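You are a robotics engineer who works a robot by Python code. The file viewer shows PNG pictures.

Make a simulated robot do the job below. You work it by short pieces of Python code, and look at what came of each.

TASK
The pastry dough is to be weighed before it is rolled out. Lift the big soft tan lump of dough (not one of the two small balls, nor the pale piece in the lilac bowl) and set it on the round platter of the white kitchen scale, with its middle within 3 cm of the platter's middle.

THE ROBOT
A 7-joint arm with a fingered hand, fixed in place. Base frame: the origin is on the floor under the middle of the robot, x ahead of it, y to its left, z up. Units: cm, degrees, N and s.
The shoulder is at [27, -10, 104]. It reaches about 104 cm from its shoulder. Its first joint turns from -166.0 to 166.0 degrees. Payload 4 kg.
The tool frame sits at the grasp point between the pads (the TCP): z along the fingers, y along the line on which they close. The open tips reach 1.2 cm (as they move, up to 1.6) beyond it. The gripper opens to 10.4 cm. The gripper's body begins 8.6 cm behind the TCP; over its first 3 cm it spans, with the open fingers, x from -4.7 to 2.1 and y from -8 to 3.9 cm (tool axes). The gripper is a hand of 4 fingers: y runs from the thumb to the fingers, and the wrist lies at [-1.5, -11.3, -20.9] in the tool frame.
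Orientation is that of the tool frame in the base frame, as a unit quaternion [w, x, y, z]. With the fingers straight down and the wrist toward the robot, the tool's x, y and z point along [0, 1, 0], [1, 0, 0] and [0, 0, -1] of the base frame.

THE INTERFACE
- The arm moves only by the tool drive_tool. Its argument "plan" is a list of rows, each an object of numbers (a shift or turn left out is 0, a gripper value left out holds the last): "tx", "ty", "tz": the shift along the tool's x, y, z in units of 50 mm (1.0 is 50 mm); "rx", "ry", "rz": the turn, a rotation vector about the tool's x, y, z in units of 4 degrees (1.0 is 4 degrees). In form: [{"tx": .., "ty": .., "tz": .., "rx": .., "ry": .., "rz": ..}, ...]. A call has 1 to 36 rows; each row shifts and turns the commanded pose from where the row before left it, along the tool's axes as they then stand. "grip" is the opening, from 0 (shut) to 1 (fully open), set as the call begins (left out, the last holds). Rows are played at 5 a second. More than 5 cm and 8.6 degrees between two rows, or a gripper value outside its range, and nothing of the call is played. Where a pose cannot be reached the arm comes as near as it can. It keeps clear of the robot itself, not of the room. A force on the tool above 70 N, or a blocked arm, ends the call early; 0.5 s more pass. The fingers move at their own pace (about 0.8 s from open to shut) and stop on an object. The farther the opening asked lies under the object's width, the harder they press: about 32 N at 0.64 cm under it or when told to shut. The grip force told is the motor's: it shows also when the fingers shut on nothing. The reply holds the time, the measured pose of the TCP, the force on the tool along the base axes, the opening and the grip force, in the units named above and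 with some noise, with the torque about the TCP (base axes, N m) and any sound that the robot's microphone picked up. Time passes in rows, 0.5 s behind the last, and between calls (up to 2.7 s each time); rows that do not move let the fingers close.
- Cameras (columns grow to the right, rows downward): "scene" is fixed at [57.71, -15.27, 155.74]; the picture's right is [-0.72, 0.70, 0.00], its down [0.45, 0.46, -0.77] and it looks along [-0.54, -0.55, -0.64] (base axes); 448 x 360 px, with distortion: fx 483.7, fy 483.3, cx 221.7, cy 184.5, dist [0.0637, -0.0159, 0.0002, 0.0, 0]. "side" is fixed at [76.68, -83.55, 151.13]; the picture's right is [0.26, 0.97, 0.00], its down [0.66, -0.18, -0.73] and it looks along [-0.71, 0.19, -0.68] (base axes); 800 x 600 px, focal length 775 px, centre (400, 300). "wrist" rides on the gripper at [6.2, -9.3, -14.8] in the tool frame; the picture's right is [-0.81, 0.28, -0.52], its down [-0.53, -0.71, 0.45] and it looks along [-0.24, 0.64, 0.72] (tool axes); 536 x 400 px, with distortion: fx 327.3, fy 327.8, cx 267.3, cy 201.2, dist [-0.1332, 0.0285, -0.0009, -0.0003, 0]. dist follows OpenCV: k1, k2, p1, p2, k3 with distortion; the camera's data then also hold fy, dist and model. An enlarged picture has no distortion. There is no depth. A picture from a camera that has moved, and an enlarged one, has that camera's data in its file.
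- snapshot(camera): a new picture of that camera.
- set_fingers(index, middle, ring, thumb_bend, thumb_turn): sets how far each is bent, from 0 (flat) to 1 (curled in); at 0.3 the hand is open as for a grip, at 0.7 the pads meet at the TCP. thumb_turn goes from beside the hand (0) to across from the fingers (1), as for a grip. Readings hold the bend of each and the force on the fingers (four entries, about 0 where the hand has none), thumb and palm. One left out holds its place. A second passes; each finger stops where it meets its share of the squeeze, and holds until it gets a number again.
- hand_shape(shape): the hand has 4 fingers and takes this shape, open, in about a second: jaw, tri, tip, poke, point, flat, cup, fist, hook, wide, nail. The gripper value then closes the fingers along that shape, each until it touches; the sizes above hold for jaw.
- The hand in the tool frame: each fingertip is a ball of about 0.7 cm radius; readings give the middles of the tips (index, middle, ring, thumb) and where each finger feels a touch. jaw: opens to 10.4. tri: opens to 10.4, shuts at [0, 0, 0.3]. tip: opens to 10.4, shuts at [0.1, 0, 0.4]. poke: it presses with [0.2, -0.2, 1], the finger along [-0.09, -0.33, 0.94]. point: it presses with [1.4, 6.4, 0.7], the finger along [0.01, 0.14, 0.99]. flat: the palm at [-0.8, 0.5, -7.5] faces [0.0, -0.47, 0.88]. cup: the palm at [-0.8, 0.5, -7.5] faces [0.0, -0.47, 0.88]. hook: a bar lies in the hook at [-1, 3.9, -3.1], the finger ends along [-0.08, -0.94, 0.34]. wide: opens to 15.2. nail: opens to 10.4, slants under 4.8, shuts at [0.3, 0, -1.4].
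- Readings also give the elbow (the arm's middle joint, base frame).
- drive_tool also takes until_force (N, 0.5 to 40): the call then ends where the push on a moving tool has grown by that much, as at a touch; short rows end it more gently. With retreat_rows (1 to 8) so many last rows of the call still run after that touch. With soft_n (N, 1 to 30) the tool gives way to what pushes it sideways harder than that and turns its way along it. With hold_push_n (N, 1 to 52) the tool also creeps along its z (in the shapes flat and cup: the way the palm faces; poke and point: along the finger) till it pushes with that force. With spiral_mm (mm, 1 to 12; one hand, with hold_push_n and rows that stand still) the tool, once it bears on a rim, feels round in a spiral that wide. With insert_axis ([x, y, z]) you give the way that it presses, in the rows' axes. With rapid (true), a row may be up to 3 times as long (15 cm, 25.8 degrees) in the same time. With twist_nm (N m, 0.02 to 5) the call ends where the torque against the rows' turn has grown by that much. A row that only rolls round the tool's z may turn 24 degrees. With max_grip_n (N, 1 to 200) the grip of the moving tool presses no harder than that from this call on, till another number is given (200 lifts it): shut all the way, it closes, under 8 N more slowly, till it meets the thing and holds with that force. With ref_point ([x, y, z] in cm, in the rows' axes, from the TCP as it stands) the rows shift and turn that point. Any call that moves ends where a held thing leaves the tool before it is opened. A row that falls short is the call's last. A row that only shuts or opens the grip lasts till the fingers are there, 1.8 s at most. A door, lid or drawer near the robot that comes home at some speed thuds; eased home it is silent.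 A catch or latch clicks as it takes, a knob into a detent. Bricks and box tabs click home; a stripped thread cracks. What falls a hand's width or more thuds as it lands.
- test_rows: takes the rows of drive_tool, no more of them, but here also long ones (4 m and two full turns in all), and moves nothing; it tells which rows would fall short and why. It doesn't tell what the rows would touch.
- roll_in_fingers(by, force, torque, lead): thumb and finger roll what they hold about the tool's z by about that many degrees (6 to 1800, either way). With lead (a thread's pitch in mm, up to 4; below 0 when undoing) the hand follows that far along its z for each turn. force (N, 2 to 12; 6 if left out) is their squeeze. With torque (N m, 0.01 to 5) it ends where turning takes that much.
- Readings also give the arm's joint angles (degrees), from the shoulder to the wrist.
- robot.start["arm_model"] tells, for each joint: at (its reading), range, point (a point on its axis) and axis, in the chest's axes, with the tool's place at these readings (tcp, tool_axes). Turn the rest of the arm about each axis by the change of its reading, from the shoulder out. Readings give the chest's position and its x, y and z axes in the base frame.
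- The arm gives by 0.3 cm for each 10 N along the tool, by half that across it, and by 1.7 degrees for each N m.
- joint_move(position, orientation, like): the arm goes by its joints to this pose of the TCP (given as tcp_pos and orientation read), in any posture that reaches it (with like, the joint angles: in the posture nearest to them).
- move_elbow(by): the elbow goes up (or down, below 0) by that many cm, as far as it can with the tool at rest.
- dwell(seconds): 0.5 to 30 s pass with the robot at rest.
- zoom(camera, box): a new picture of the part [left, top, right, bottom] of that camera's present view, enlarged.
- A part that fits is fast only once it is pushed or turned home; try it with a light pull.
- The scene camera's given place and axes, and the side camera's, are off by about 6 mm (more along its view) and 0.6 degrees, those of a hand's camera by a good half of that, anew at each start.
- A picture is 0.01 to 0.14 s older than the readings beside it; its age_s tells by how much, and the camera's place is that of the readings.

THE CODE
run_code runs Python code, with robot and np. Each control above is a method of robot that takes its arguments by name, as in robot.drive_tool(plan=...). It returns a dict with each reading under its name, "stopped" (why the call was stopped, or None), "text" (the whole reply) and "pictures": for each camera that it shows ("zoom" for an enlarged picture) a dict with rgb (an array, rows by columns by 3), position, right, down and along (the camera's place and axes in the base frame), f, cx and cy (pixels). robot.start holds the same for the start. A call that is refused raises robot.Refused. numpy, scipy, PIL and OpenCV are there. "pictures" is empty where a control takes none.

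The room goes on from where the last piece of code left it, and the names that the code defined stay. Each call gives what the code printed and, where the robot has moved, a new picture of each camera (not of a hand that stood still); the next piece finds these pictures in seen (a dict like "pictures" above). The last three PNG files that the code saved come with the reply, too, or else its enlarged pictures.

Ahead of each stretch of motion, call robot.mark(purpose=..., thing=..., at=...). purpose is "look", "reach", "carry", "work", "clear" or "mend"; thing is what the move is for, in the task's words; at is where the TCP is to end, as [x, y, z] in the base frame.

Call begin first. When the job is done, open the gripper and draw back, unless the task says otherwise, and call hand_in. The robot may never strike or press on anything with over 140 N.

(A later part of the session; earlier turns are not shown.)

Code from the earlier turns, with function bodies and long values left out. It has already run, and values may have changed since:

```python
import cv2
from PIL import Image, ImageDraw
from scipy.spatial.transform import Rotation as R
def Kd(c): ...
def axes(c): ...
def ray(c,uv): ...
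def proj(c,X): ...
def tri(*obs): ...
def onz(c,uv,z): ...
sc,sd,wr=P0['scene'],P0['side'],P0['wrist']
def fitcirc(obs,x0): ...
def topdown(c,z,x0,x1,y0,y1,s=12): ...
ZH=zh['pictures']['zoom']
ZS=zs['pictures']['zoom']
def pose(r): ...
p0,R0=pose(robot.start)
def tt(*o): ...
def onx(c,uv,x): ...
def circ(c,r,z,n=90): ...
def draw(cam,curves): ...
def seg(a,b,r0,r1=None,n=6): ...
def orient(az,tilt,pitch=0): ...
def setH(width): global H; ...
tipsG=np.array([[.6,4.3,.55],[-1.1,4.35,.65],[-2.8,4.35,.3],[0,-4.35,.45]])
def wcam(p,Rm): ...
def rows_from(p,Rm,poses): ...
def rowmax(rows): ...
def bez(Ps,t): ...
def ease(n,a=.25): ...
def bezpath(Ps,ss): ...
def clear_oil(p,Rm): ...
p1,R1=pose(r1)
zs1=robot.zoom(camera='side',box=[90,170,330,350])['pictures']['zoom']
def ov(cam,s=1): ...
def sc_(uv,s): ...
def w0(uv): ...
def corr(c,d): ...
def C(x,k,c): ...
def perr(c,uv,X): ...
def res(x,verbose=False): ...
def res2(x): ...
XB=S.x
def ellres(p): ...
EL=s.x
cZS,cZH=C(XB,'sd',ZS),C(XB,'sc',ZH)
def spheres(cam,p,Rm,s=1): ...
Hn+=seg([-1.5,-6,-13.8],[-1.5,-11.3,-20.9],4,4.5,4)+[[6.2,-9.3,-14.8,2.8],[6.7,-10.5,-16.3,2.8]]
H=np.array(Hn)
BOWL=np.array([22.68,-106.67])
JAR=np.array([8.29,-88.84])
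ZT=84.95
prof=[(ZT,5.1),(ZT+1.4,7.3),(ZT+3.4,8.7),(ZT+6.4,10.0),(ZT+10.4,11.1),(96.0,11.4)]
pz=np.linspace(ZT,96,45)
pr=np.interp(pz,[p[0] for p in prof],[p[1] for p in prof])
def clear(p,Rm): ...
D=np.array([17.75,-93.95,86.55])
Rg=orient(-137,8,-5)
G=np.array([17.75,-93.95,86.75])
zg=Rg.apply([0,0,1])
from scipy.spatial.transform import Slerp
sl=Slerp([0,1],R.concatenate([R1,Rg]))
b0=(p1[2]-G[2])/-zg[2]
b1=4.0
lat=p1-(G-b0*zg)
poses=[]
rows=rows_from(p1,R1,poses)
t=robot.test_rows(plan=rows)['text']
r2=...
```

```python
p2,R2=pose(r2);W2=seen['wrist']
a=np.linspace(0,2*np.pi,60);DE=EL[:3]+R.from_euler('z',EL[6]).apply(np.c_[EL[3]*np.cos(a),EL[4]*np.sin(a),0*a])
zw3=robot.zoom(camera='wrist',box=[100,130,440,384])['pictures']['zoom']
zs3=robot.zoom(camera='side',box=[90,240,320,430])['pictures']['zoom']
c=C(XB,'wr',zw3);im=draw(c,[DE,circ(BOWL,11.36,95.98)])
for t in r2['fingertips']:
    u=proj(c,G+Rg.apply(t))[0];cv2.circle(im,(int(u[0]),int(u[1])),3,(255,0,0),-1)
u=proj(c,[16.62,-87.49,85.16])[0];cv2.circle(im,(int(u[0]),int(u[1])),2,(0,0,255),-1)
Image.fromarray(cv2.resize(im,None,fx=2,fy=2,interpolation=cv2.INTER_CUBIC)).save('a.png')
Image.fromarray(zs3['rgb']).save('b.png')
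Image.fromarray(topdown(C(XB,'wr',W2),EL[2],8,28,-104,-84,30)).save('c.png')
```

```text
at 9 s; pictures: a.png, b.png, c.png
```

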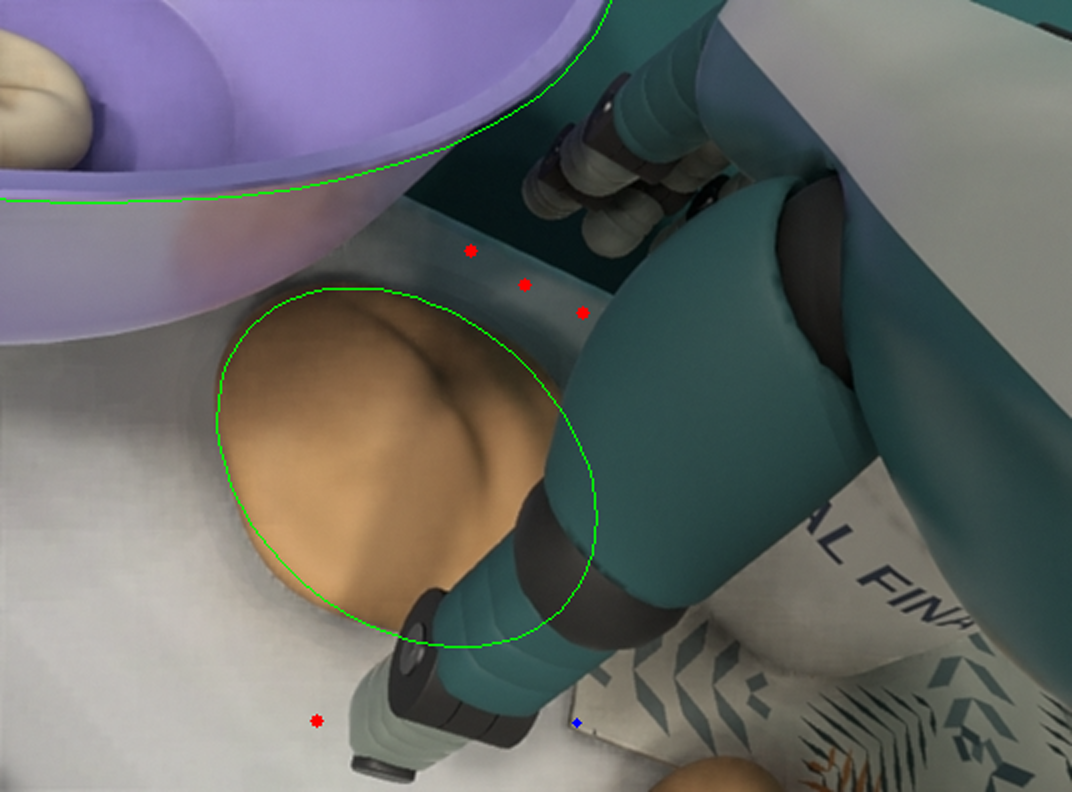

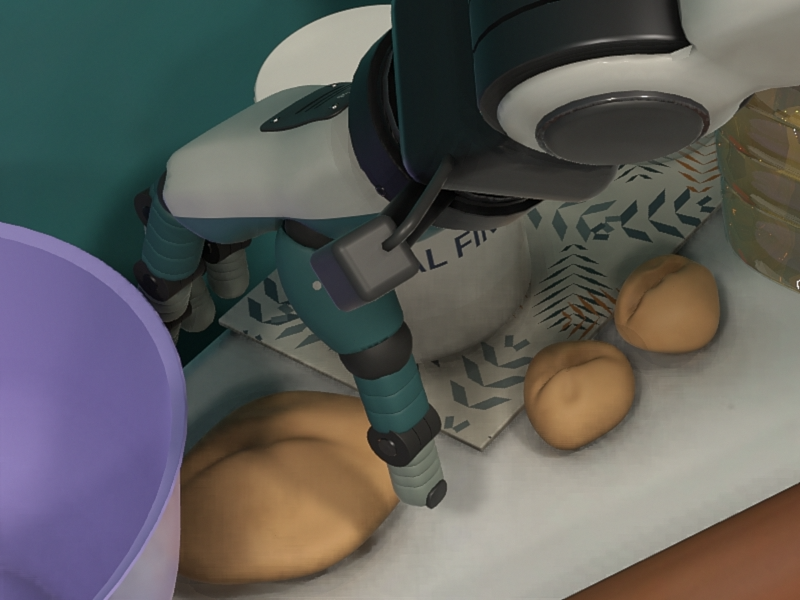

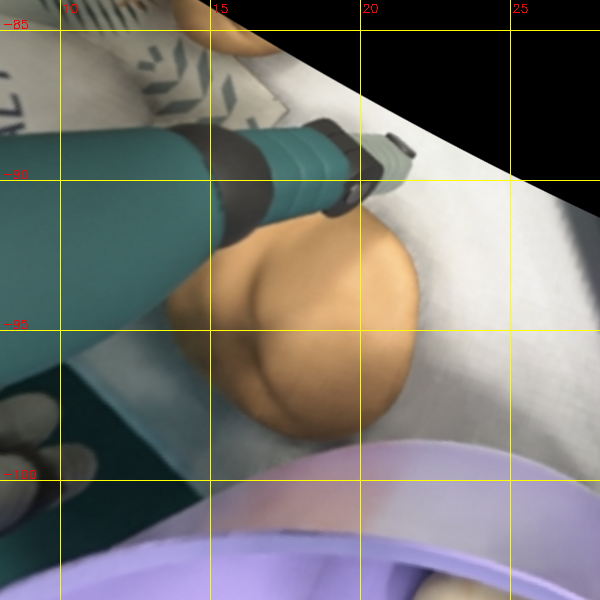

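```python
poses=[(p2+(G-p2)*s,R2) for s in (.25,.5,.75,.92,1)]
r3=robot.drive_tool(plan=rows_from(p2,R2,poses),until_force=5);print(r3['text'])
p3,R3=pose(r3)
if not r3['stopped'] and max(r3['finger forces'])<1:
    r4=robot.drive_tool(plan=[{'tz':0}],grip=0,max_grip_n=9);print(r4['text'])
```

```text
time_s: 11.0
tcp_pos: [17.68, -93.97, 86.89]
orientation: [0.066, 0.912, -0.402, 0.047]
ft_force: [0.6, 0.5, 0.0]
torque: [0.01, -0.02, 0.0]
gripper_width: 9.56
gripper_force: 0.0
shape: jaw
bend: [0.32, 0.32, 0.32, 0.34, 0.98]
finger forces: [0.0, 0.1, 0.1, 0.0, 0.0, 0.0]
fingertips: [[0.67, 5.59, 0.39], [-1.08, 5.63, 0.43], [-2.79, 5.61, 0.01], [-0.03, -5.73, 0.19]]
joint angles: [76.4, 61.5, -32.5, 64.8, 0.9, 24.4, 55.1]
elbow: [34.17, -48.19, 121.36]
joints allow a turn about the tool's z of: [40.0, -110.0]
chest position: [27.22, -0.26, 103.91]
chest axes: [[1.0, 0.0, -0.0013], [0.0, 1.0, 0.0028], [0.0013, -0.0028, 1.0]]
time_s: 12.5
tcp_pos: [17.65, -93.97, 86.91]
orientation: [0.066, 0.912, -0.403, 0.046]
ft_force: [-0.3, -0.1, 0.5]
mean force: [-0.07, 0.1, 0.17]
torque: [-0.02, -0.05, 0.0]
gripper_width: 6.43
gripper_force: 0.0
shape: jaw
bend: [0.46, 0.46, 0.48, 0.44, 0.99]
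finger forces: [0.0, 0.0, 0.1, 0.0, 0.0, 0.0]
fingertips: [[0.52, 3.88, 0.37], [-1.1, 3.79, 0.38], [-2.75, 3.66, 0.05], [0.02, -4.12, 0.31]]
joint angles: [76.4, 61.5, -32.5, 64.8, 0.9, 24.4, 55.1]
elbow: [34.22, -48.35, 121.49]
joints allow a turn about the tool's z of: [40.0, -110.0]
chest position: [27.21, -0.26, 103.91]
chest axes: [[1.0, 0.0, -0.0013], [0.0, 1.0, 0.0028], [0.0013, -0.0028, 1.0]]
at 13 s; pictures: scene, wrist, side
```

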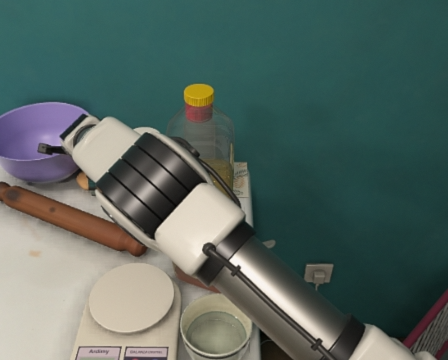

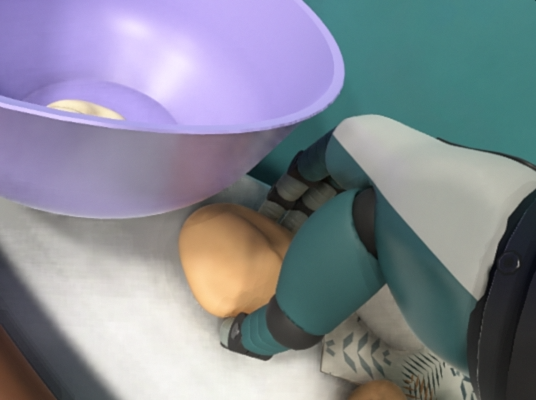

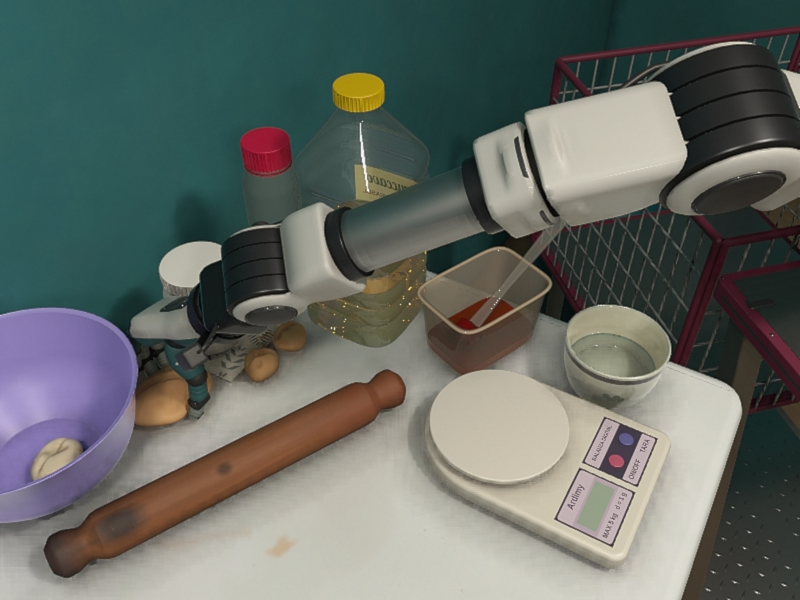

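```python
r5=robot.dwell(seconds=0.5);print(r5['text'])
zw4=robot.zoom(camera='wrist',box=[130,150,400,380])['pictures']['zoom']
zs4=robot.zoom(camera='side',box=[100,320,260,440])['pictures']['zoom']
```

```text
time_s: 16.5
tcp_pos: [17.68, -93.99, 86.92]
orientation: [0.066, 0.912, -0.402, 0.047]
ft_force: [0.8, 1.8, 2.0]
mean force: [0.49, 0.77, 1.96]
torque: [0.03, -0.01, 0.01]
gripper_width: 0.64
gripper_force: 8.9
shape: jaw
bend: [0.71, 0.72, 0.71, 0.55, 0.99]
finger forces: [0.0, 0.0, 0.1, 0.0, 0.1, 0.1]
fingertips: [[0.52, -0.2, 0.16], [-1.09, -0.08, 0.41], [-2.76, 0.03, 0.09], [0.13, -2.97, 0.31]]
joint angles: [76.4, 61.6, -32.4, 64.6, 0.9, 24.5, 55.0]
elbow: [33.91, -48.47, 121.19]
chest position: [27.21, -0.24, 103.91]
chest axes: [[1.0, 0.0, -0.0013], [0.0, 1.0, 0.0026], [0.0013, -0.0026, 1.0]]
at 16 s; pictures: scene, wrist, side, 032_zoom.png, 033_zoom.png
```

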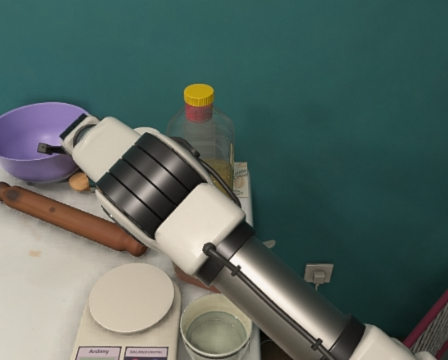

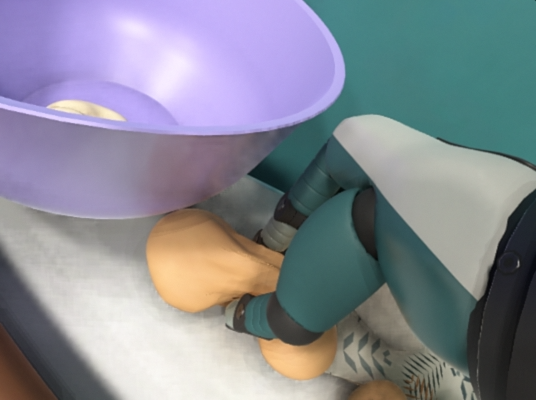

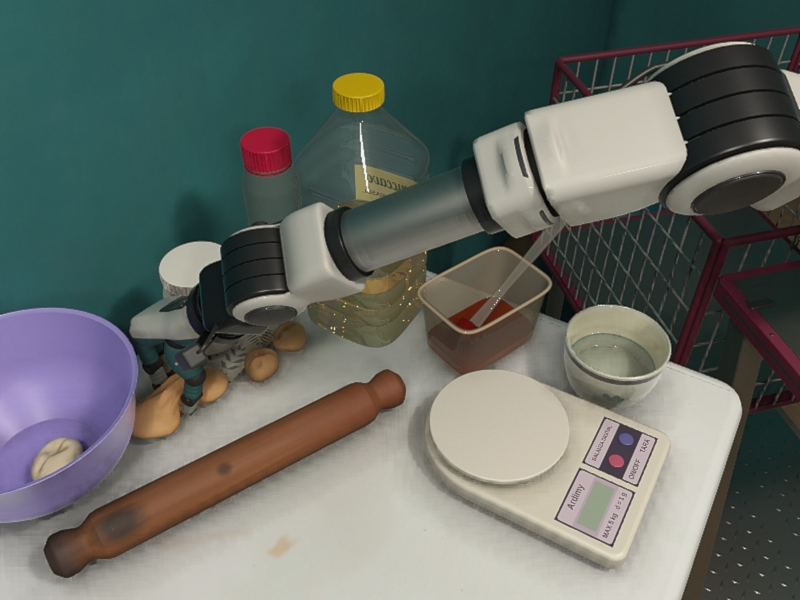

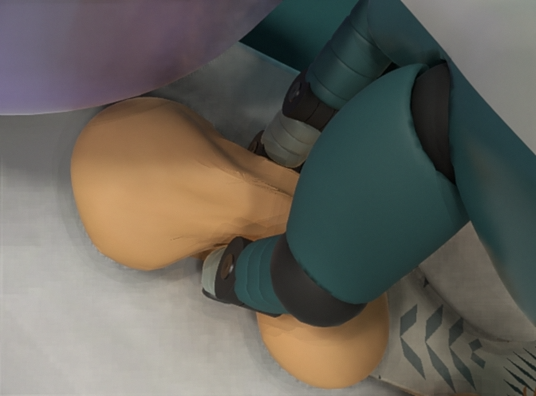

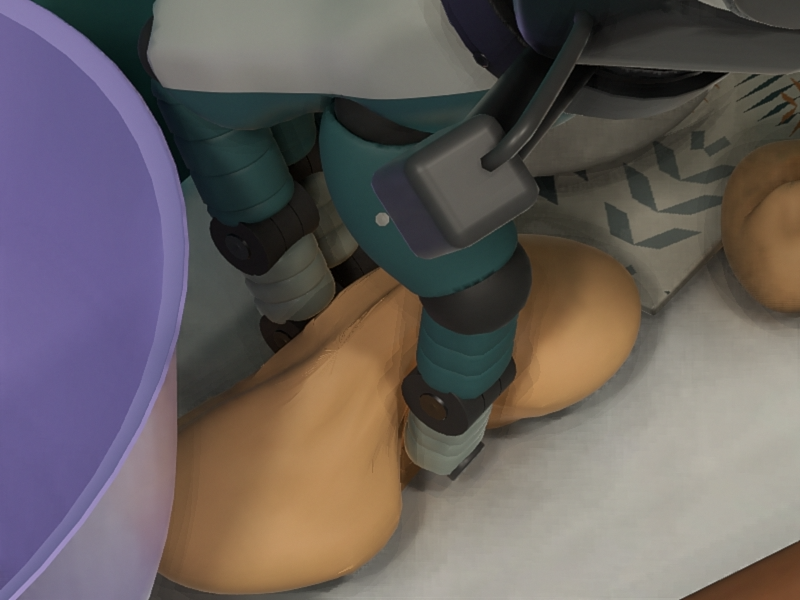

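```python
zw5=robot.zoom(camera='wrist',box=[130,190,360,400])
print(zw5['text']);zw5=zw5['pictures']['zoom']
zs5=robot.zoom(camera='side',box=[115,345,248,445])['pictures']['zoom']
zc5=robot.zoom(camera='scene',box=[45,145,125,209])['pictures']['zoom']
Image.fromarray(cv2.resize(zw5['rgb'],None,fx=2,fy=2,interpolation=cv2.INTER_CUBIC)).save('a.png')
Image.fromarray(zs5['rgb']).save('b.png')
Image.fromarray(np.hstack([topdown(C(XB,k,c),86.5,8,30,-104,-82,24) for k,c in (('wr',zw5),('sd',zs5),('sc',zc5))])).save('c.png')
p5,R5=pose(r5);print([(p5+R5.apply(t)).round(2) for t in r5['fingertips']])
```

```text
1.75 times; it has an f, cx and cy of its own
[array([ 18.18, -94.26,  86.82]), array([ 17.02, -93.21,  86.36]), array([ 15.81, -92.02,  86.45]), array([ 19.97, -92.15,  86.39])]
at 16 s; pictures: a.png, b.png, c.png
```

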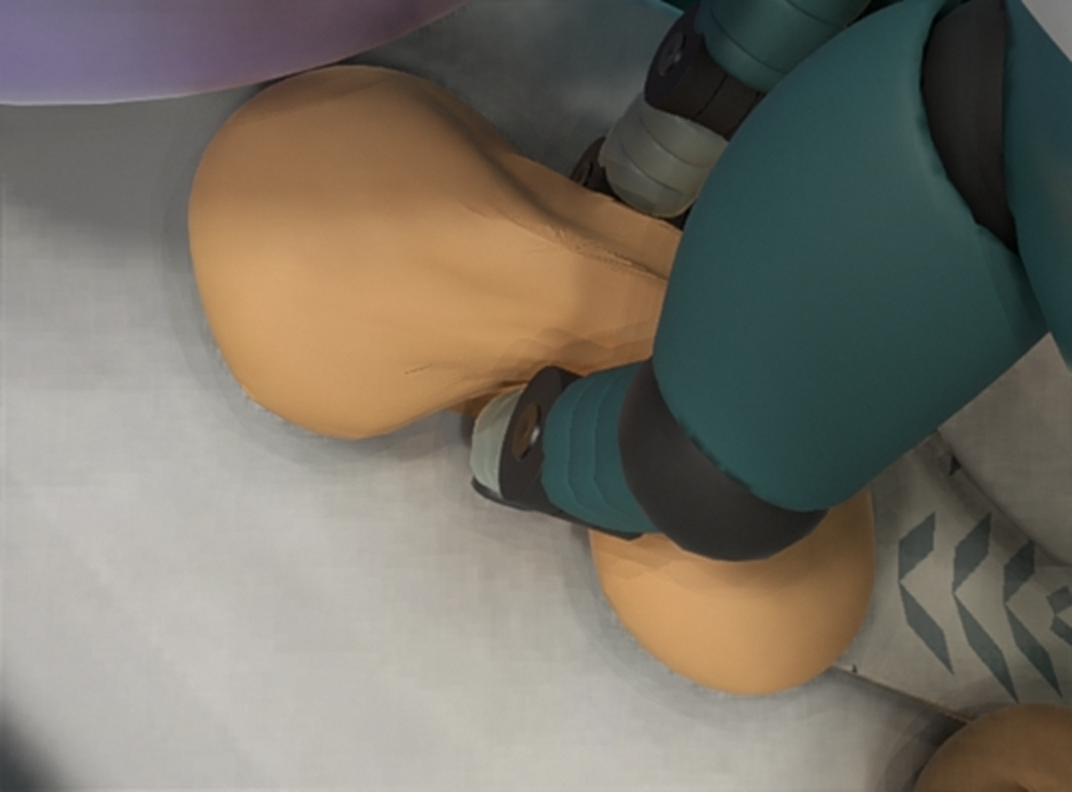

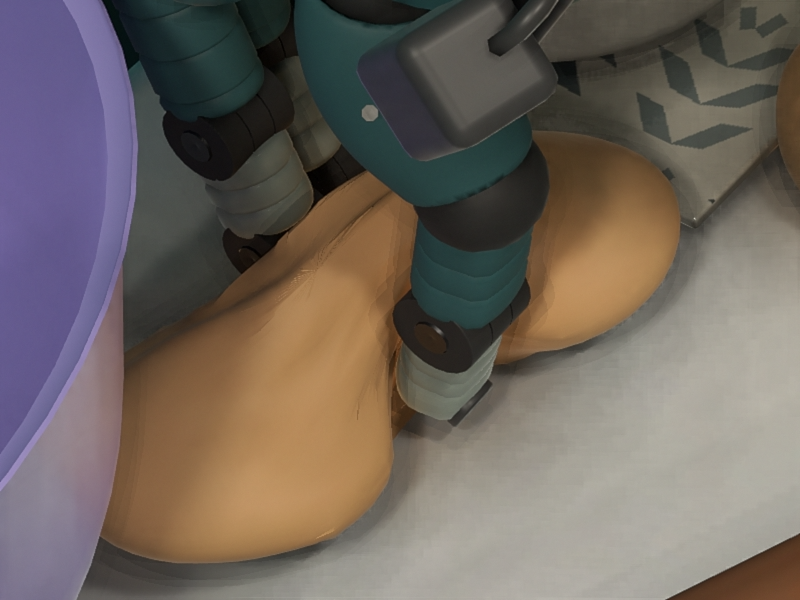

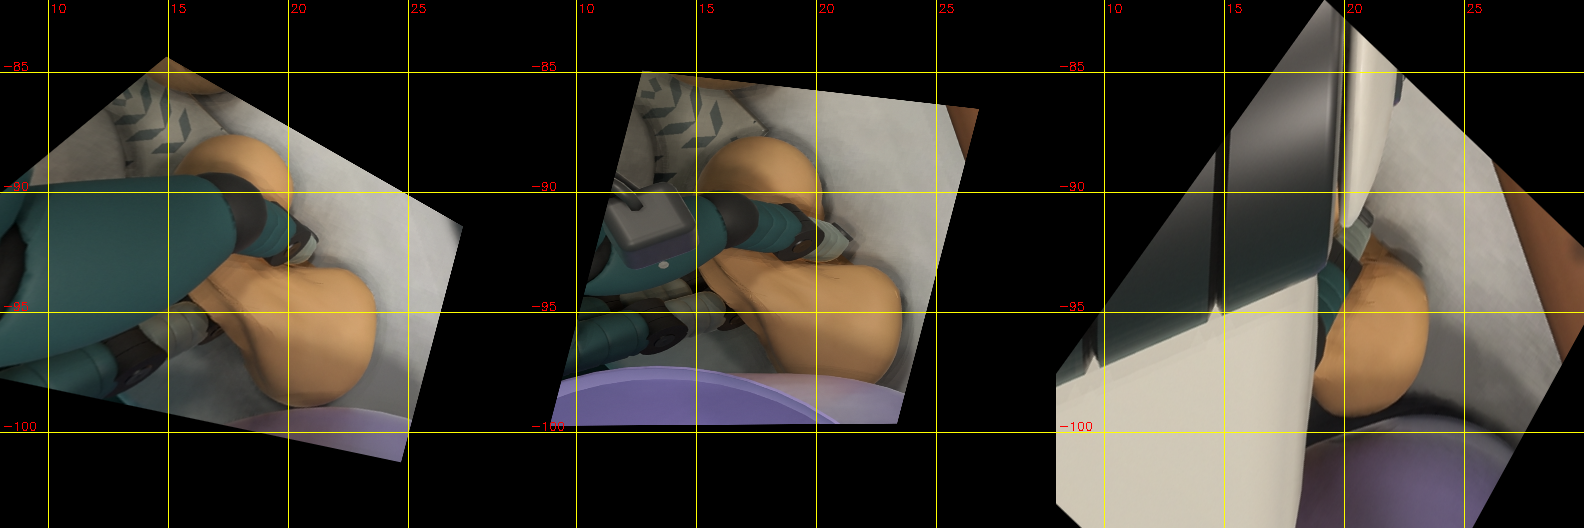

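```python
H_open=H.copy()
w=np.clip((H[:,2]+8.3)/8.6,0,1)*(H[:,1]>2.1);H=H.copy();H[:,1]-=5.6*w**1.8
LIFT=p5+np.array([3.2,6.2,10.0])
ss=ease(12,.3);pts,L=bezpath([p5,p5+[.9,1.6,1.8],p5+[2.0,4.0,6],LIFT],ss)
poses=[(q,R5) for q in pts]
lobe=np.array([20.8,-96.2,86.6])-p5
for q,Q in poses:
    X=q+lobe;db=np.sqrt(np.maximum(np.hypot(*(X[:2]-BOWL))-pr,0)**2+(X[2]-pz)**2).min()-2.6
    print(q.round(1),clear(q,Q),db.round(1))
robot.mark(purpose='carry',thing='big tan lump of dough',at=[float(v) for v in LIFT])
r6=robot.drive_tool(plan=rows_from(p5,R5,poses));print(r6['text'])
zs6=robot.zoom(camera='side',box=[120,250,330,430])['pictures']['zoom']
```

```text
[ 17.7 -93.9  87.1] [0.83 0.76 4.2  0.69] -0.0
[ 17.9 -93.5  87.5] [0.97 0.75 3.91 1.14] 0.1
[ 18.2 -92.9  88.3] [1.2  0.76 3.5  1.91] 0.2
[ 18.6 -92.2  89.4] [1.59 0.89 3.   3.03] 0.4
[ 19.  -91.4  90.6] [2.03 1.   2.78 4.21] 0.6
[ 19.4 -90.7  91.8] [2.54 1.11 2.85 5.4 ] 1.0
[ 19.7 -90.   93. ] [3.21 1.71 3.22 6.61] 1.4
[ 20.1 -89.3  94.2] [3.97 2.44 3.82 7.83] 1.7
[ 20.4 -88.6  95.4] [4.79 3.31 4.58 9.02] 1.9
[ 20.7 -88.2  96.2] [5.4  4.01 5.21 9.87] 2.3
[ 20.8 -87.9  96.7] [ 5.81  4.46  5.61 10.38] 2.6
[ 20.9 -87.8  96.9] [ 5.95  4.62  5.75 10.55] 2.8
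time_s: 19.1
tcp_pos: [20.8, -87.83, 96.88]
orientation: [0.066, 0.912, -0.403, 0.046]
ft_force: [-0.3, 0.1, -1.1]
torque: [-0.03, -0.03, 0.02]
gripper_width: 0.26
gripper_force: 8.6
shape: jaw
bend: [0.71, 0.72, 0.71, 0.57, 1.0]
finger forces: [0.0, 0.0, 0.1, 0.1, 0.0, 0.0]
fingertips: [[0.52, -0.2, 0.16], [-1.09, -0.08, 0.41], [-2.76, 0.03, 0.09], [0.09, -2.62, 0.28]]
joint angles: [68.6, 46.9, -35.7, 79.2, -3.2, 25.6, 56.0]
elbow: [36.76, -41.85, 130.53]
joints allow a turn about the tool's z of: [70.0, -140.0]
chest position: [27.22, -0.24, 103.9]
chest axes: [[1.0, 0.0, -0.0013], [0.0, 1.0, 0.0026], [0.0013, -0.0026, 1.0]]
at 19 s; pictures: scene, wrist, side, 039_zoom.png
```

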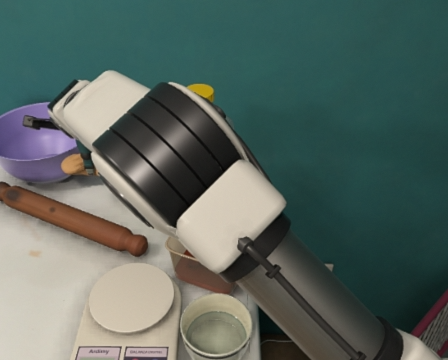

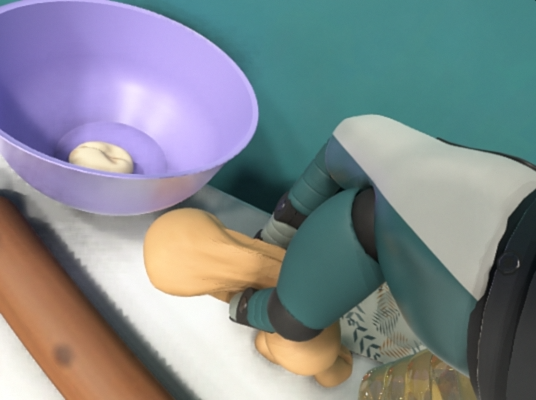

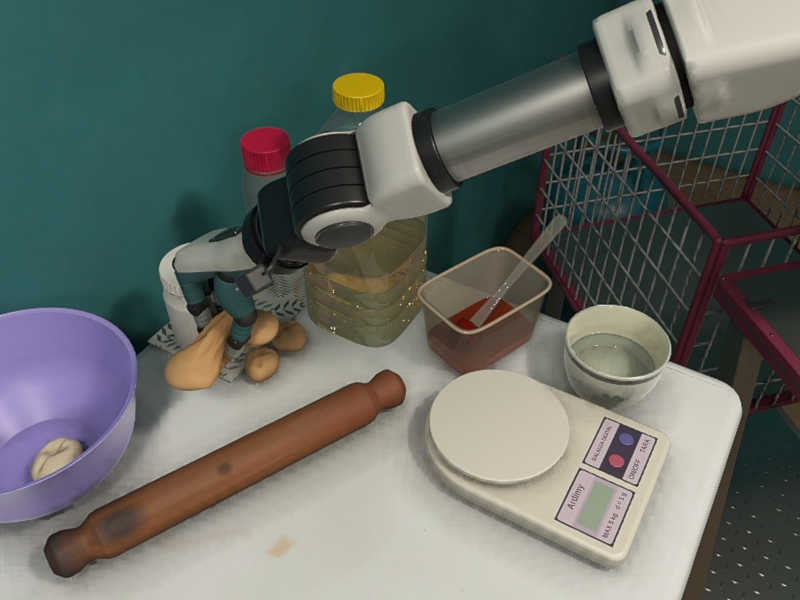

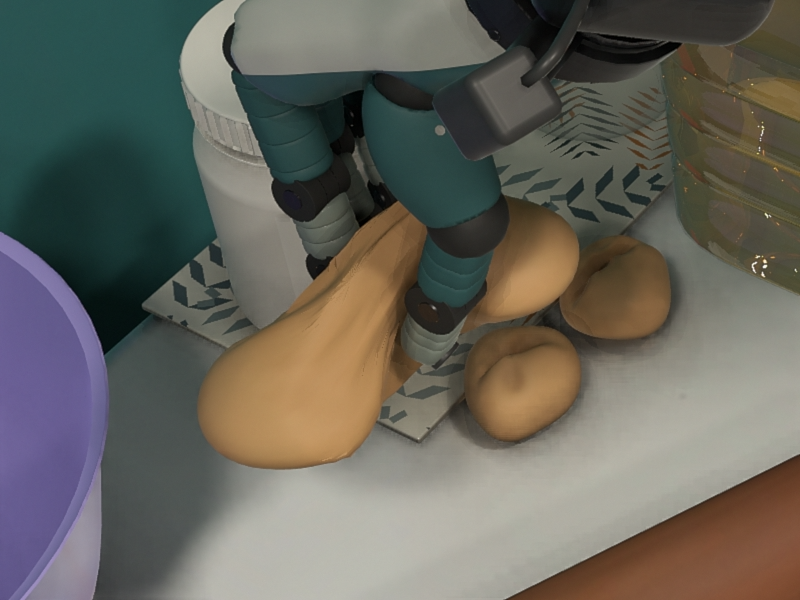

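```python
p6,R6=pose(r6);W6=C(XB,'wr',seen['wrist']);cz=C(XB,'sd',zs6)
big=tri((W6,(183,252)),(cz,(285,400)));small=tri((W6,(303,342)),(cz,(523,258)))
print(big,small,big[0]-p6,small[0]-p6)
print('tub rim',[onz(C(XB,'sd',sd),u,92.5) for u in [(420,290),(497,247),(551,285),(470,335)]])
PL=np.array([32.07,-61.67,88.91])
off=0.58*(big[0]-p6)+0.42*(small[0]-p6);print(off)
low=(big[0]-p6)[2]-2.2
OVER=np.r_[PL[:2]-off[:2],PL[2]-low+2.0];print(OVER)
pts,L=bezpath([p6,p6+[5,7,2.5],OVER+[0,-7,4],OVER],ease(17,.3))
poses=[(q,R6) for q in pts]
mc=min(clear_oil(q+[1.3,.3,1],Q) for q,Q in poses);rows=rows_from(p6,R6,poses)
t=robot.test_rows(plan=rows)['text'];print(L,mc,rowmax(rows),t)
if mc>2.5 and 'every row is in reach' in t and np.linalg.norm(off[:2])<3.5 and -7<low<-1.5:
    robot.mark(purpose='carry',thing='big tan lump of dough',at=[float(v) for v in OVER-[0,0,3]])
    r7=robot.drive_tool(plan=rows);print(r7['text'])
    zs7=robot.zoom(camera='side',box=[390,320,620,500])['pictures']['zoom']
    zc7=robot.zoom(camera='scene',box=[60,230,210,350])['pictures']['zoom']
```

```text
(array([ 24.8 , -90.2 ,  96.67]), [0.17, 0.17]) (array([ 21.91, -83.19,  97.83]), [0.03, 0.03]) [ 4.   -2.37 -0.21] [1.11 4.64 0.95]
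tub rim [array([ 15.02, -65.21,  92.5 ]), array([ 10.02, -54.26,  92.5 ]), array([ 17.94, -50.67,  92.5 ]), array([ 23.12, -62.01,  92.5 ])]
[2.7862 0.5742 0.2772]
[ 29.2838 -62.2442  93.32  ]
28.15089719155987 4.2 (np.float64(2.36), np.float64(0.0)) every row is in reach
fingertips at the last pose, as now bent (base frame): [[29.9, -62.5, 93.0], [28.8, -61.5, 92.5], [27.5, -60.3, 92.6], [31.4, -60.7, 92.6]]
time_s: 22.8
tcp_pos: [29.3, -62.14, 92.98]
orientation: [0.066, 0.912, -0.403, 0.046]
ft_force: [-0.2, -0.2, -1.9]
torque: [-0.02, 0.03, 0.0]
gripper_width: 0.23
gripper_force: 8.7
shape: jaw
bend: [0.72, 0.72, 0.72, 0.58, 1.0]
finger forces: [0.0, 0.0, 0.0, 0.1, 0.0, 0.0]
fingertips: [[0.45, -0.32, 0.27], [-1.07, -0.17, 0.47], [-2.76, 0.03, 0.09], [0.1, -2.41, 0.31]]
joint angles: [25.6, 35.6, -64.3, 129.0, -6.5, 4.5, 70.3]
elbow: [48.92, -24.62, 137.51]
joints allow a turn about the tool's z of: [180.0, -360.0]
chest position: [27.23, -0.21, 103.95]
chest axes: [[1.0, 0.0, -0.0015], [0.0, 1.0, 0.0018], [0.0015, -0.0018, 1.0]]
at 23 s; pictures: scene, wrist, side, 043_zoom.png, 044_zoom.png
```

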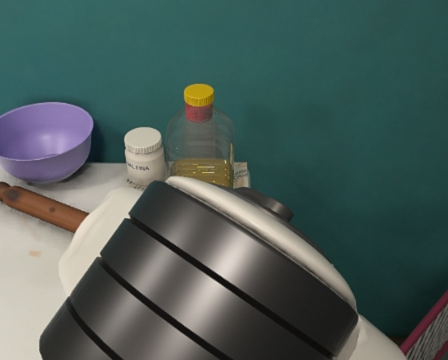

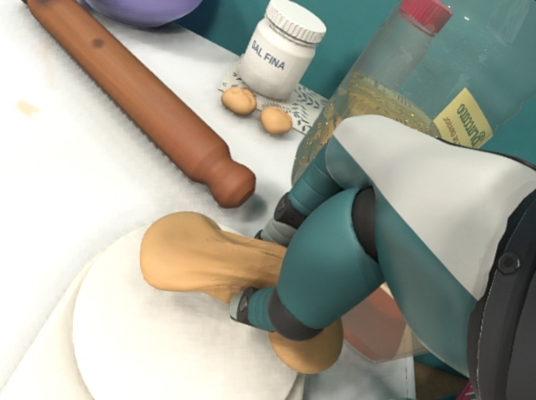

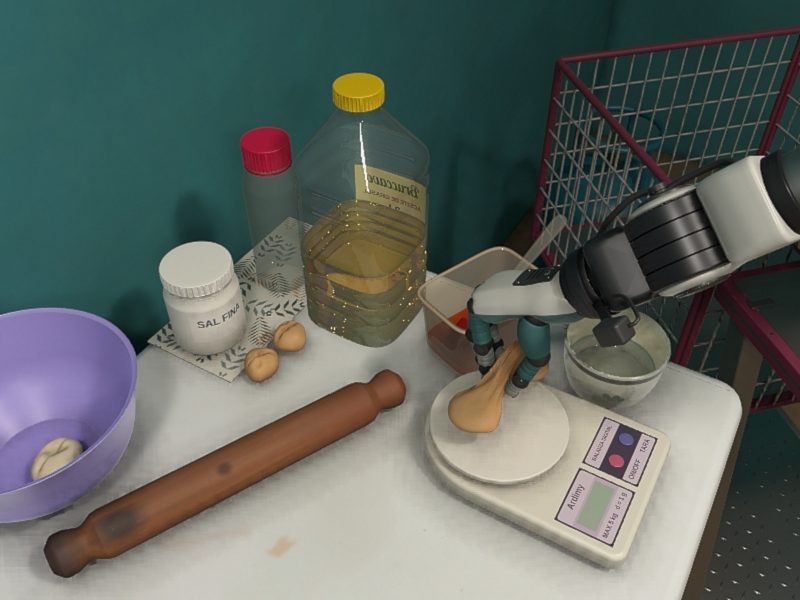

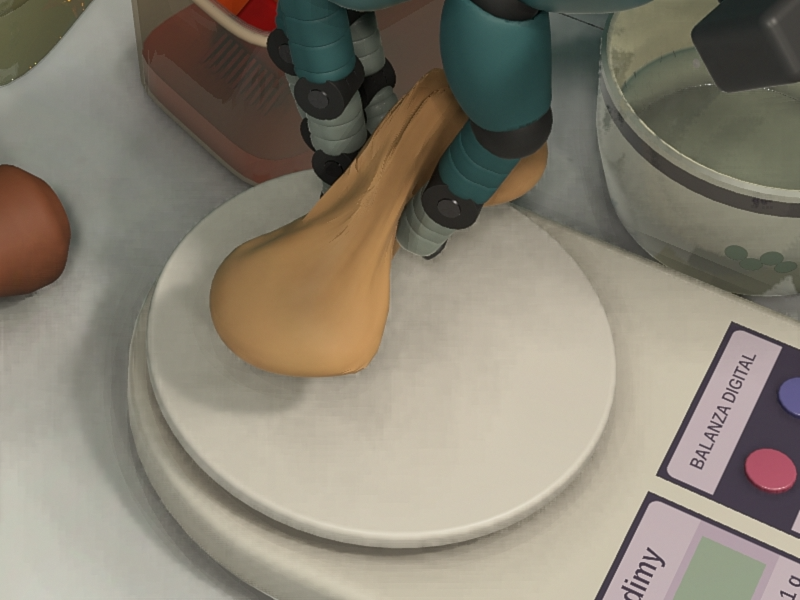

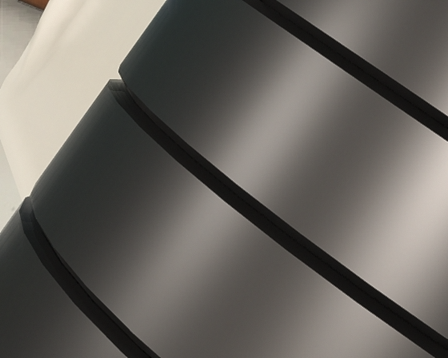

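```python
p7,R7=pose(r7);W7=C(XB,'wr',seen['wrist']);cz=C(XB,'sd',zs7)
big=tri((W7,(180,251)),(cz,(297,308)));small=tri((W7,(306,340)),(cz,(497,162)))
neck=np.mean([p7+R7.apply(t) for t in (r7['fingertips'][1],r7['fingertips'][3])],0)
print(big,small,neck)
print('platter edge seen from wrist',[round(float(np.linalg.norm(onz(W7,u,88.91)[:2]-PL[:2])),2) for u in [(73,320),(85,275),(120,238),(83,375)]])
com=.48*big[0]+.26*small[0]+.26*neck;mid=(big[0]+small[0])/2;print(com,mid)
d=PL[:2]-(com[:2]+mid[:2])/2;print(d)
if np.linalg.norm(d)<2:
    SET=np.r_[p7[:2]+d,90.75]
    poses=[(np.r_[p7[:2]+d*u,p7[2]+(SET[2]-p7[2])*s],R7) for u,s in ((.45,.15),(.85,.42),(1,.7),(1,.9),(1,1))]
    r8=robot.drive_tool(plan=rows_from(p7,R7,poses),until_force=4);print(r8['text'])
    zs8=robot.zoom(camera='side',box=[390,320,620,500])['pictures']['zoom']
```

```text
(array([ 32.95, -64.78,  92.18]), [0.12, 0.12]) (array([ 29.54, -57.49,  93.06]), [0.13, 0.13]) [ 29.94193679 -60.98801184  92.42119284]
platter edge seen from wrist [7.12, 7.16, 7.01, 7.07]
[ 31.28130357 -61.89868308  92.47151014] [ 31.245 -61.135  92.62 ]
[ 0.80684822 -0.15315846]
time_s: 24.6
tcp_pos: [30.17, -62.4, 91.23]
orientation: [0.066, 0.912, -0.402, 0.047]
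ft_force: [-0.3, 0.5, 0.9]
torque: [0.02, 0.01, 0.04]
gripper_width: 0.25
gripper_force: 9.4
shape: jaw
bend: [0.72, 0.72, 0.72, 0.58, 1.0]
finger forces: [0.1, 0.0, 0.0, 0.0, 0.1, 0.1]
fingertips: [[0.45, -0.32, 0.27], [-1.07, -0.17, 0.47], [-2.81, -0.05, 0.02], [0.1, -2.41, 0.31]]
joint angles: [26.4, 37.9, -62.1, 128.8, -5.0, 3.1, 71.1]
elbow: [50.12, -25.43, 136.37]
joints allow a turn about the tool's z of: [180.0, -360.0]
chest position: [27.23, -0.2, 103.95]
chest axes: [[1.0, 0.0, -0.0015], [0.0, 1.0, 0.0017], [0.0015, -0.0017, 1.0]]
stopped in row 5: the force on the tool changed by as much as was asked; the commanded pose now lies on the row's line, as far along as the tool got
at 25 s; pictures: scene, wrist, side, 047_zoom.png
```

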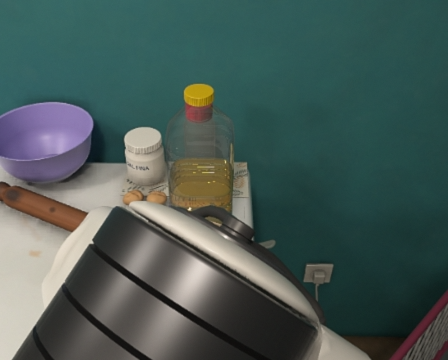

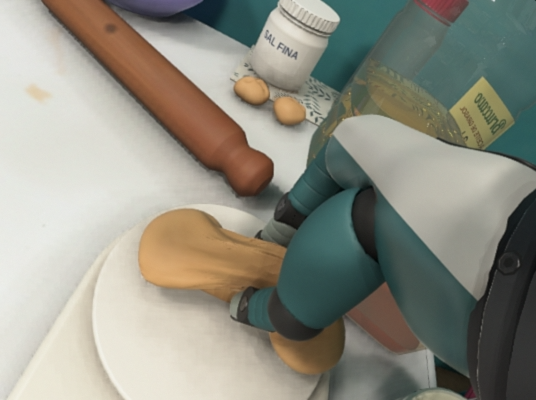

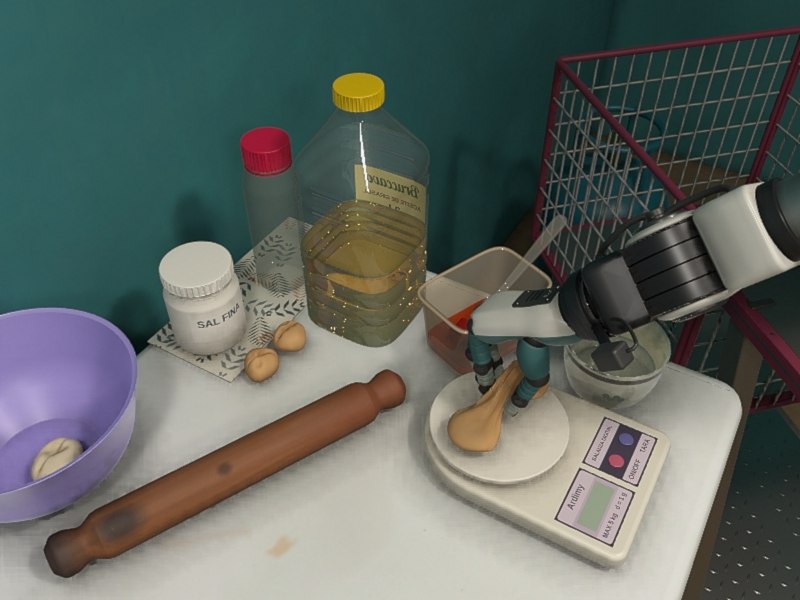

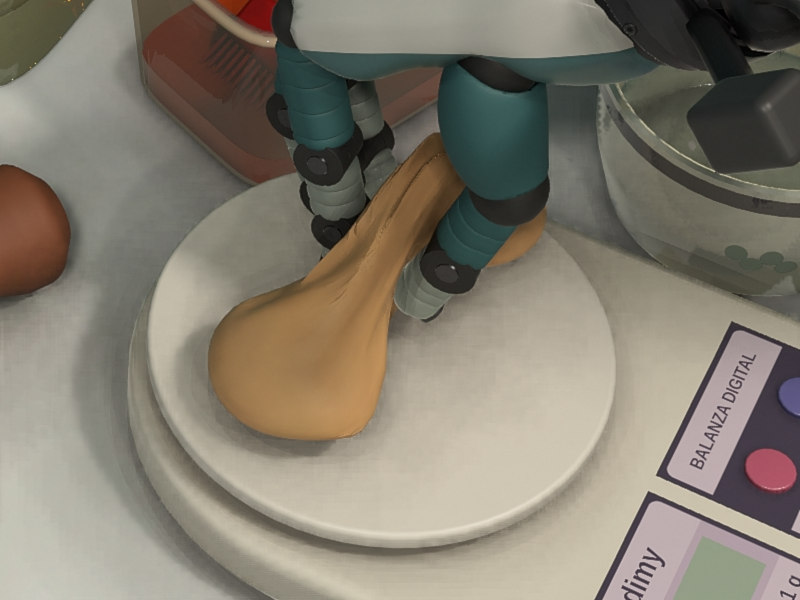

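```python
p8,R8=pose(r8)
robot.mark(purpose='clear',thing='big tan lump of dough',at=[float(v) for v in p8+[1,1,15]])
r9=robot.drive_tool(plan=[{'tz':0}],grip=0.85);print(r9['text'])
zs9=robot.zoom(camera='side',box=[390,320,620,500])['pictures']['zoom']
```

```text
time_s: 25.8
tcp_pos: [30.17, -62.4, 91.22]
orientation: [0.066, 0.912, -0.403, 0.046]
ft_force: [-0.6, -1.1, -0.1]
mean force: [-0.03, 0.24, -0.05]
torque: [0.0, 0.0, 0.01]
gripper_width: 9.13
gripper_force: 0.1
shape: jaw
bend: [0.35, 0.36, 0.36, 0.37, 0.98]
finger forces: [0.0, 0.1, 0.0, 0.1, 0.1, 0.1]
fingertips: [[0.59, 4.89, 0.49], [-1.01, 5.08, 0.4], [-2.85, 5.19, 0.0], [-0.04, -5.34, 0.27]]
joint angles: [26.4, 38.0, -62.1, 128.8, -4.9, 3.1, 71.2]
elbow: [50.12, -25.43, 136.37]
joints allow a turn about the tool's z of: [180.0, -360.0]
chest position: [27.23, -0.21, 103.95]
chest axes: [[1.0, 0.0, -0.0015], [0.0, 1.0, 0.0018], [0.0015, -0.0018, 1.0]]
at 26 s; pictures: scene, wrist, side, 050_zoom.png
```

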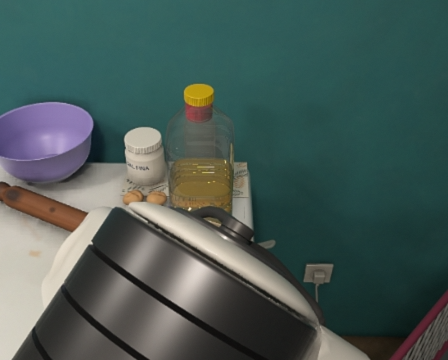

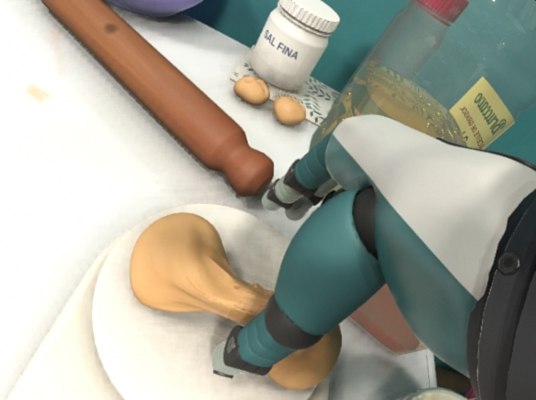

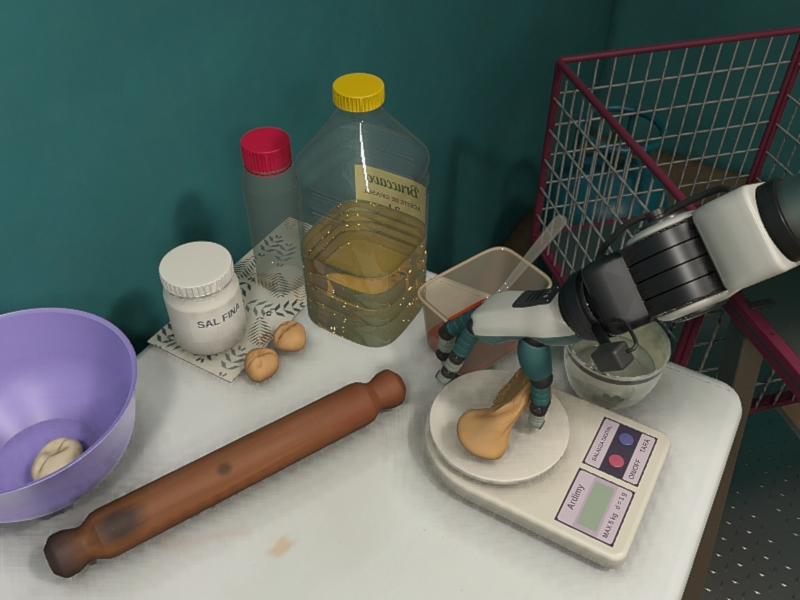

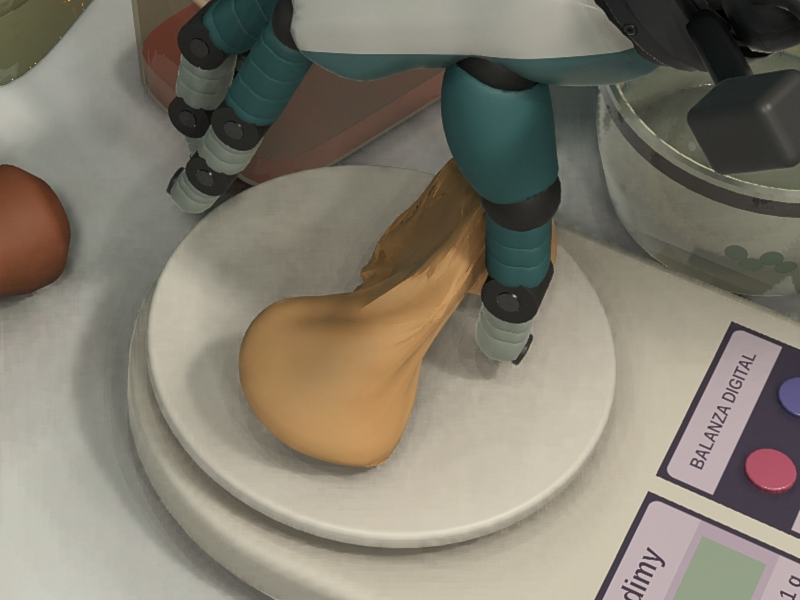

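```python
p9,R9=pose(r9);END=p9+[1.5,-3,17]
pts,L=bezpath([p9,p9+[0,0,8],p9+[.5,0,12],END],ease(9,.3))
rows=rows_from(p9,R9,[(q,R9) for q in pts]);t=robot.test_rows(plan=rows)['text'];print(t)
if 'every row is in reach' in t:
    robot.mark(purpose='clear',thing='big tan lump of dough',at=[float(v) for v in END])
    r10=robot.drive_tool(plan=rows);print(r10['text'])
    zs10=robot.zoom(camera='side',box=[390,340,620,512])['pictures']['zoom']
    zw10=robot.zoom(camera='wrist',box=[40,200,310,400])['pictures']['zoom']
```

```text
every row is in reach
fingertips at the last pose, as now bent (base frame): [[28.5, -69.2, 108.2], [27.2, -68.0, 108.2], [26.0, -66.8, 108.3], [35.7, -61.9, 107.5]]
time_s: 28.0
tcp_pos: [31.71, -65.31, 108.45]
orientation: [0.066, 0.912, -0.402, 0.047]
ft_force: [-0.7, 0.0, -0.5]
torque: [0.0, 0.03, 0.01]
gripper_width: 9.13
gripper_force: 0.1
shape: jaw
bend: [0.35, 0.36, 0.36, 0.37, 0.98]
finger forces: [0.1, 0.1, 0.1, 0.0, 0.0, 0.1]
fingertips: [[0.59, 4.89, 0.49], [-1.01, 5.08, 0.4], [-2.85, 5.19, 0.0], [0.01, -5.24, 0.37]]
joint angles: [14.3, 25.3, -76.7, 113.6, -9.2, 28.7, 64.7]
elbow: [44.55, -18.71, 141.74]
joints allow a turn about the tool's z of: [150.0, -40.0]
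chest position: [27.22, -0.19, 103.95]
chest axes: [[1.0, 0.0001, -0.0015], [0.0, 1.0, 0.0017], [0.0015, -0.0017, 1.0]]
at 28 s; pictures: scene, wrist, side, 054_zoom.png, 055_zoom.png
```

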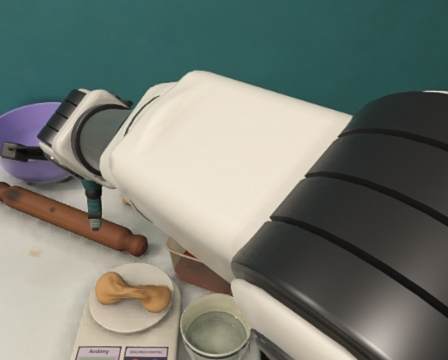

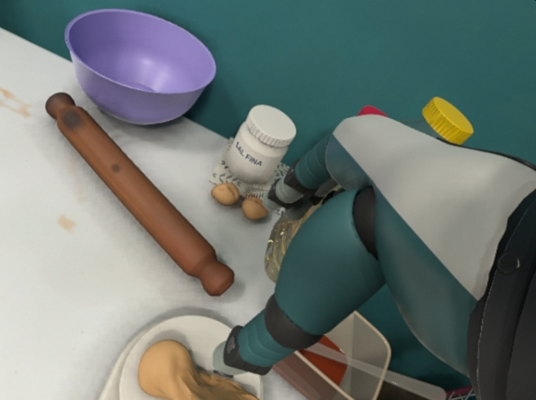

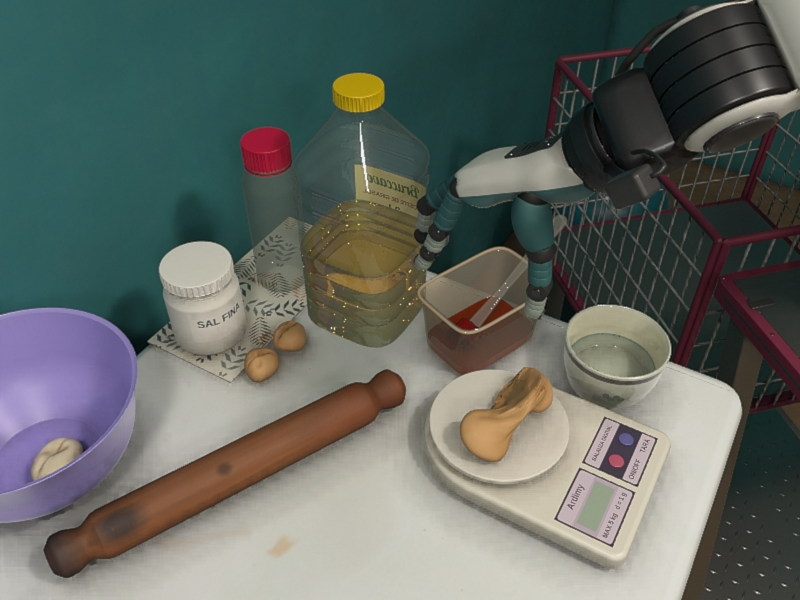

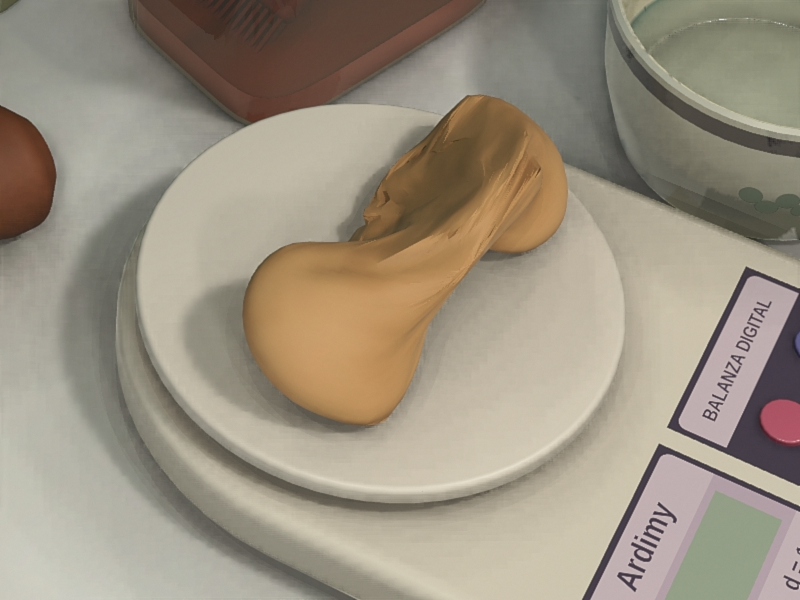

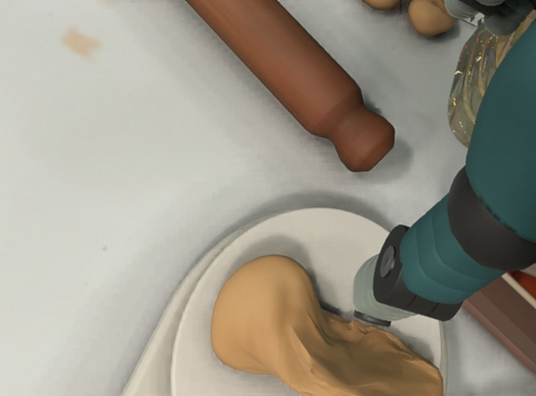

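```python
zc10=robot.zoom(camera='scene',box=[75,250,195,346])['pictures']['zoom']
zs11=robot.zoom(camera='side',box=[390,340,620,512])['pictures']['zoom']
cen=[]
for k,c,box in (('sc',zc10,(40,50,400,270)),('sd',zs11,(225,85,590,440))):
    hsv=cv2.cvtColor(np.ascontiguousarray(c['rgb']),cv2.COLOR_RGB2HSV)
    m=((hsv[...,0]>=11)&(hsv[...,0]<25)&(hsv[...,1]>85)).astype(np.uint8)
    mm=np.zeros_like(m);mm[box[1]:box[3],box[0]:box[2]]=1
    n,lab,st,ce=cv2.connectedComponentsWithStats(m*mm);i=1+st[1:,4].argmax();print(k,st[i],ce[i]);cen.append((C(XB,k,c),tuple(ce[i])))
X,e=tri(*cen);print('dough middle',X,e,'off platter middle by',np.linalg.norm(X[:2]-PL[:2]).round(2))
now=robot.snapshot(camera='side')['pictures']['side']['rgb']
Image.fromarray(np.clip(np.abs(now.astype(int)-sd['rgb'].astype(int))*3,0,255).astype(np.uint8)).save('diff.png')
Image.fromarray(zc10['rgb']).save('b.png')
```

```text
sc [   75    81   284   154 24294] [211.77167202 159.40553223]
sd [  243    95   325   331 53447] [401.97822142 261.53969353]
dough middle [ 32.26 -61.18  89.99] [0.03, 0.03] off platter middle by 0.53
at 28 s; pictures: diff.png, b.png
```

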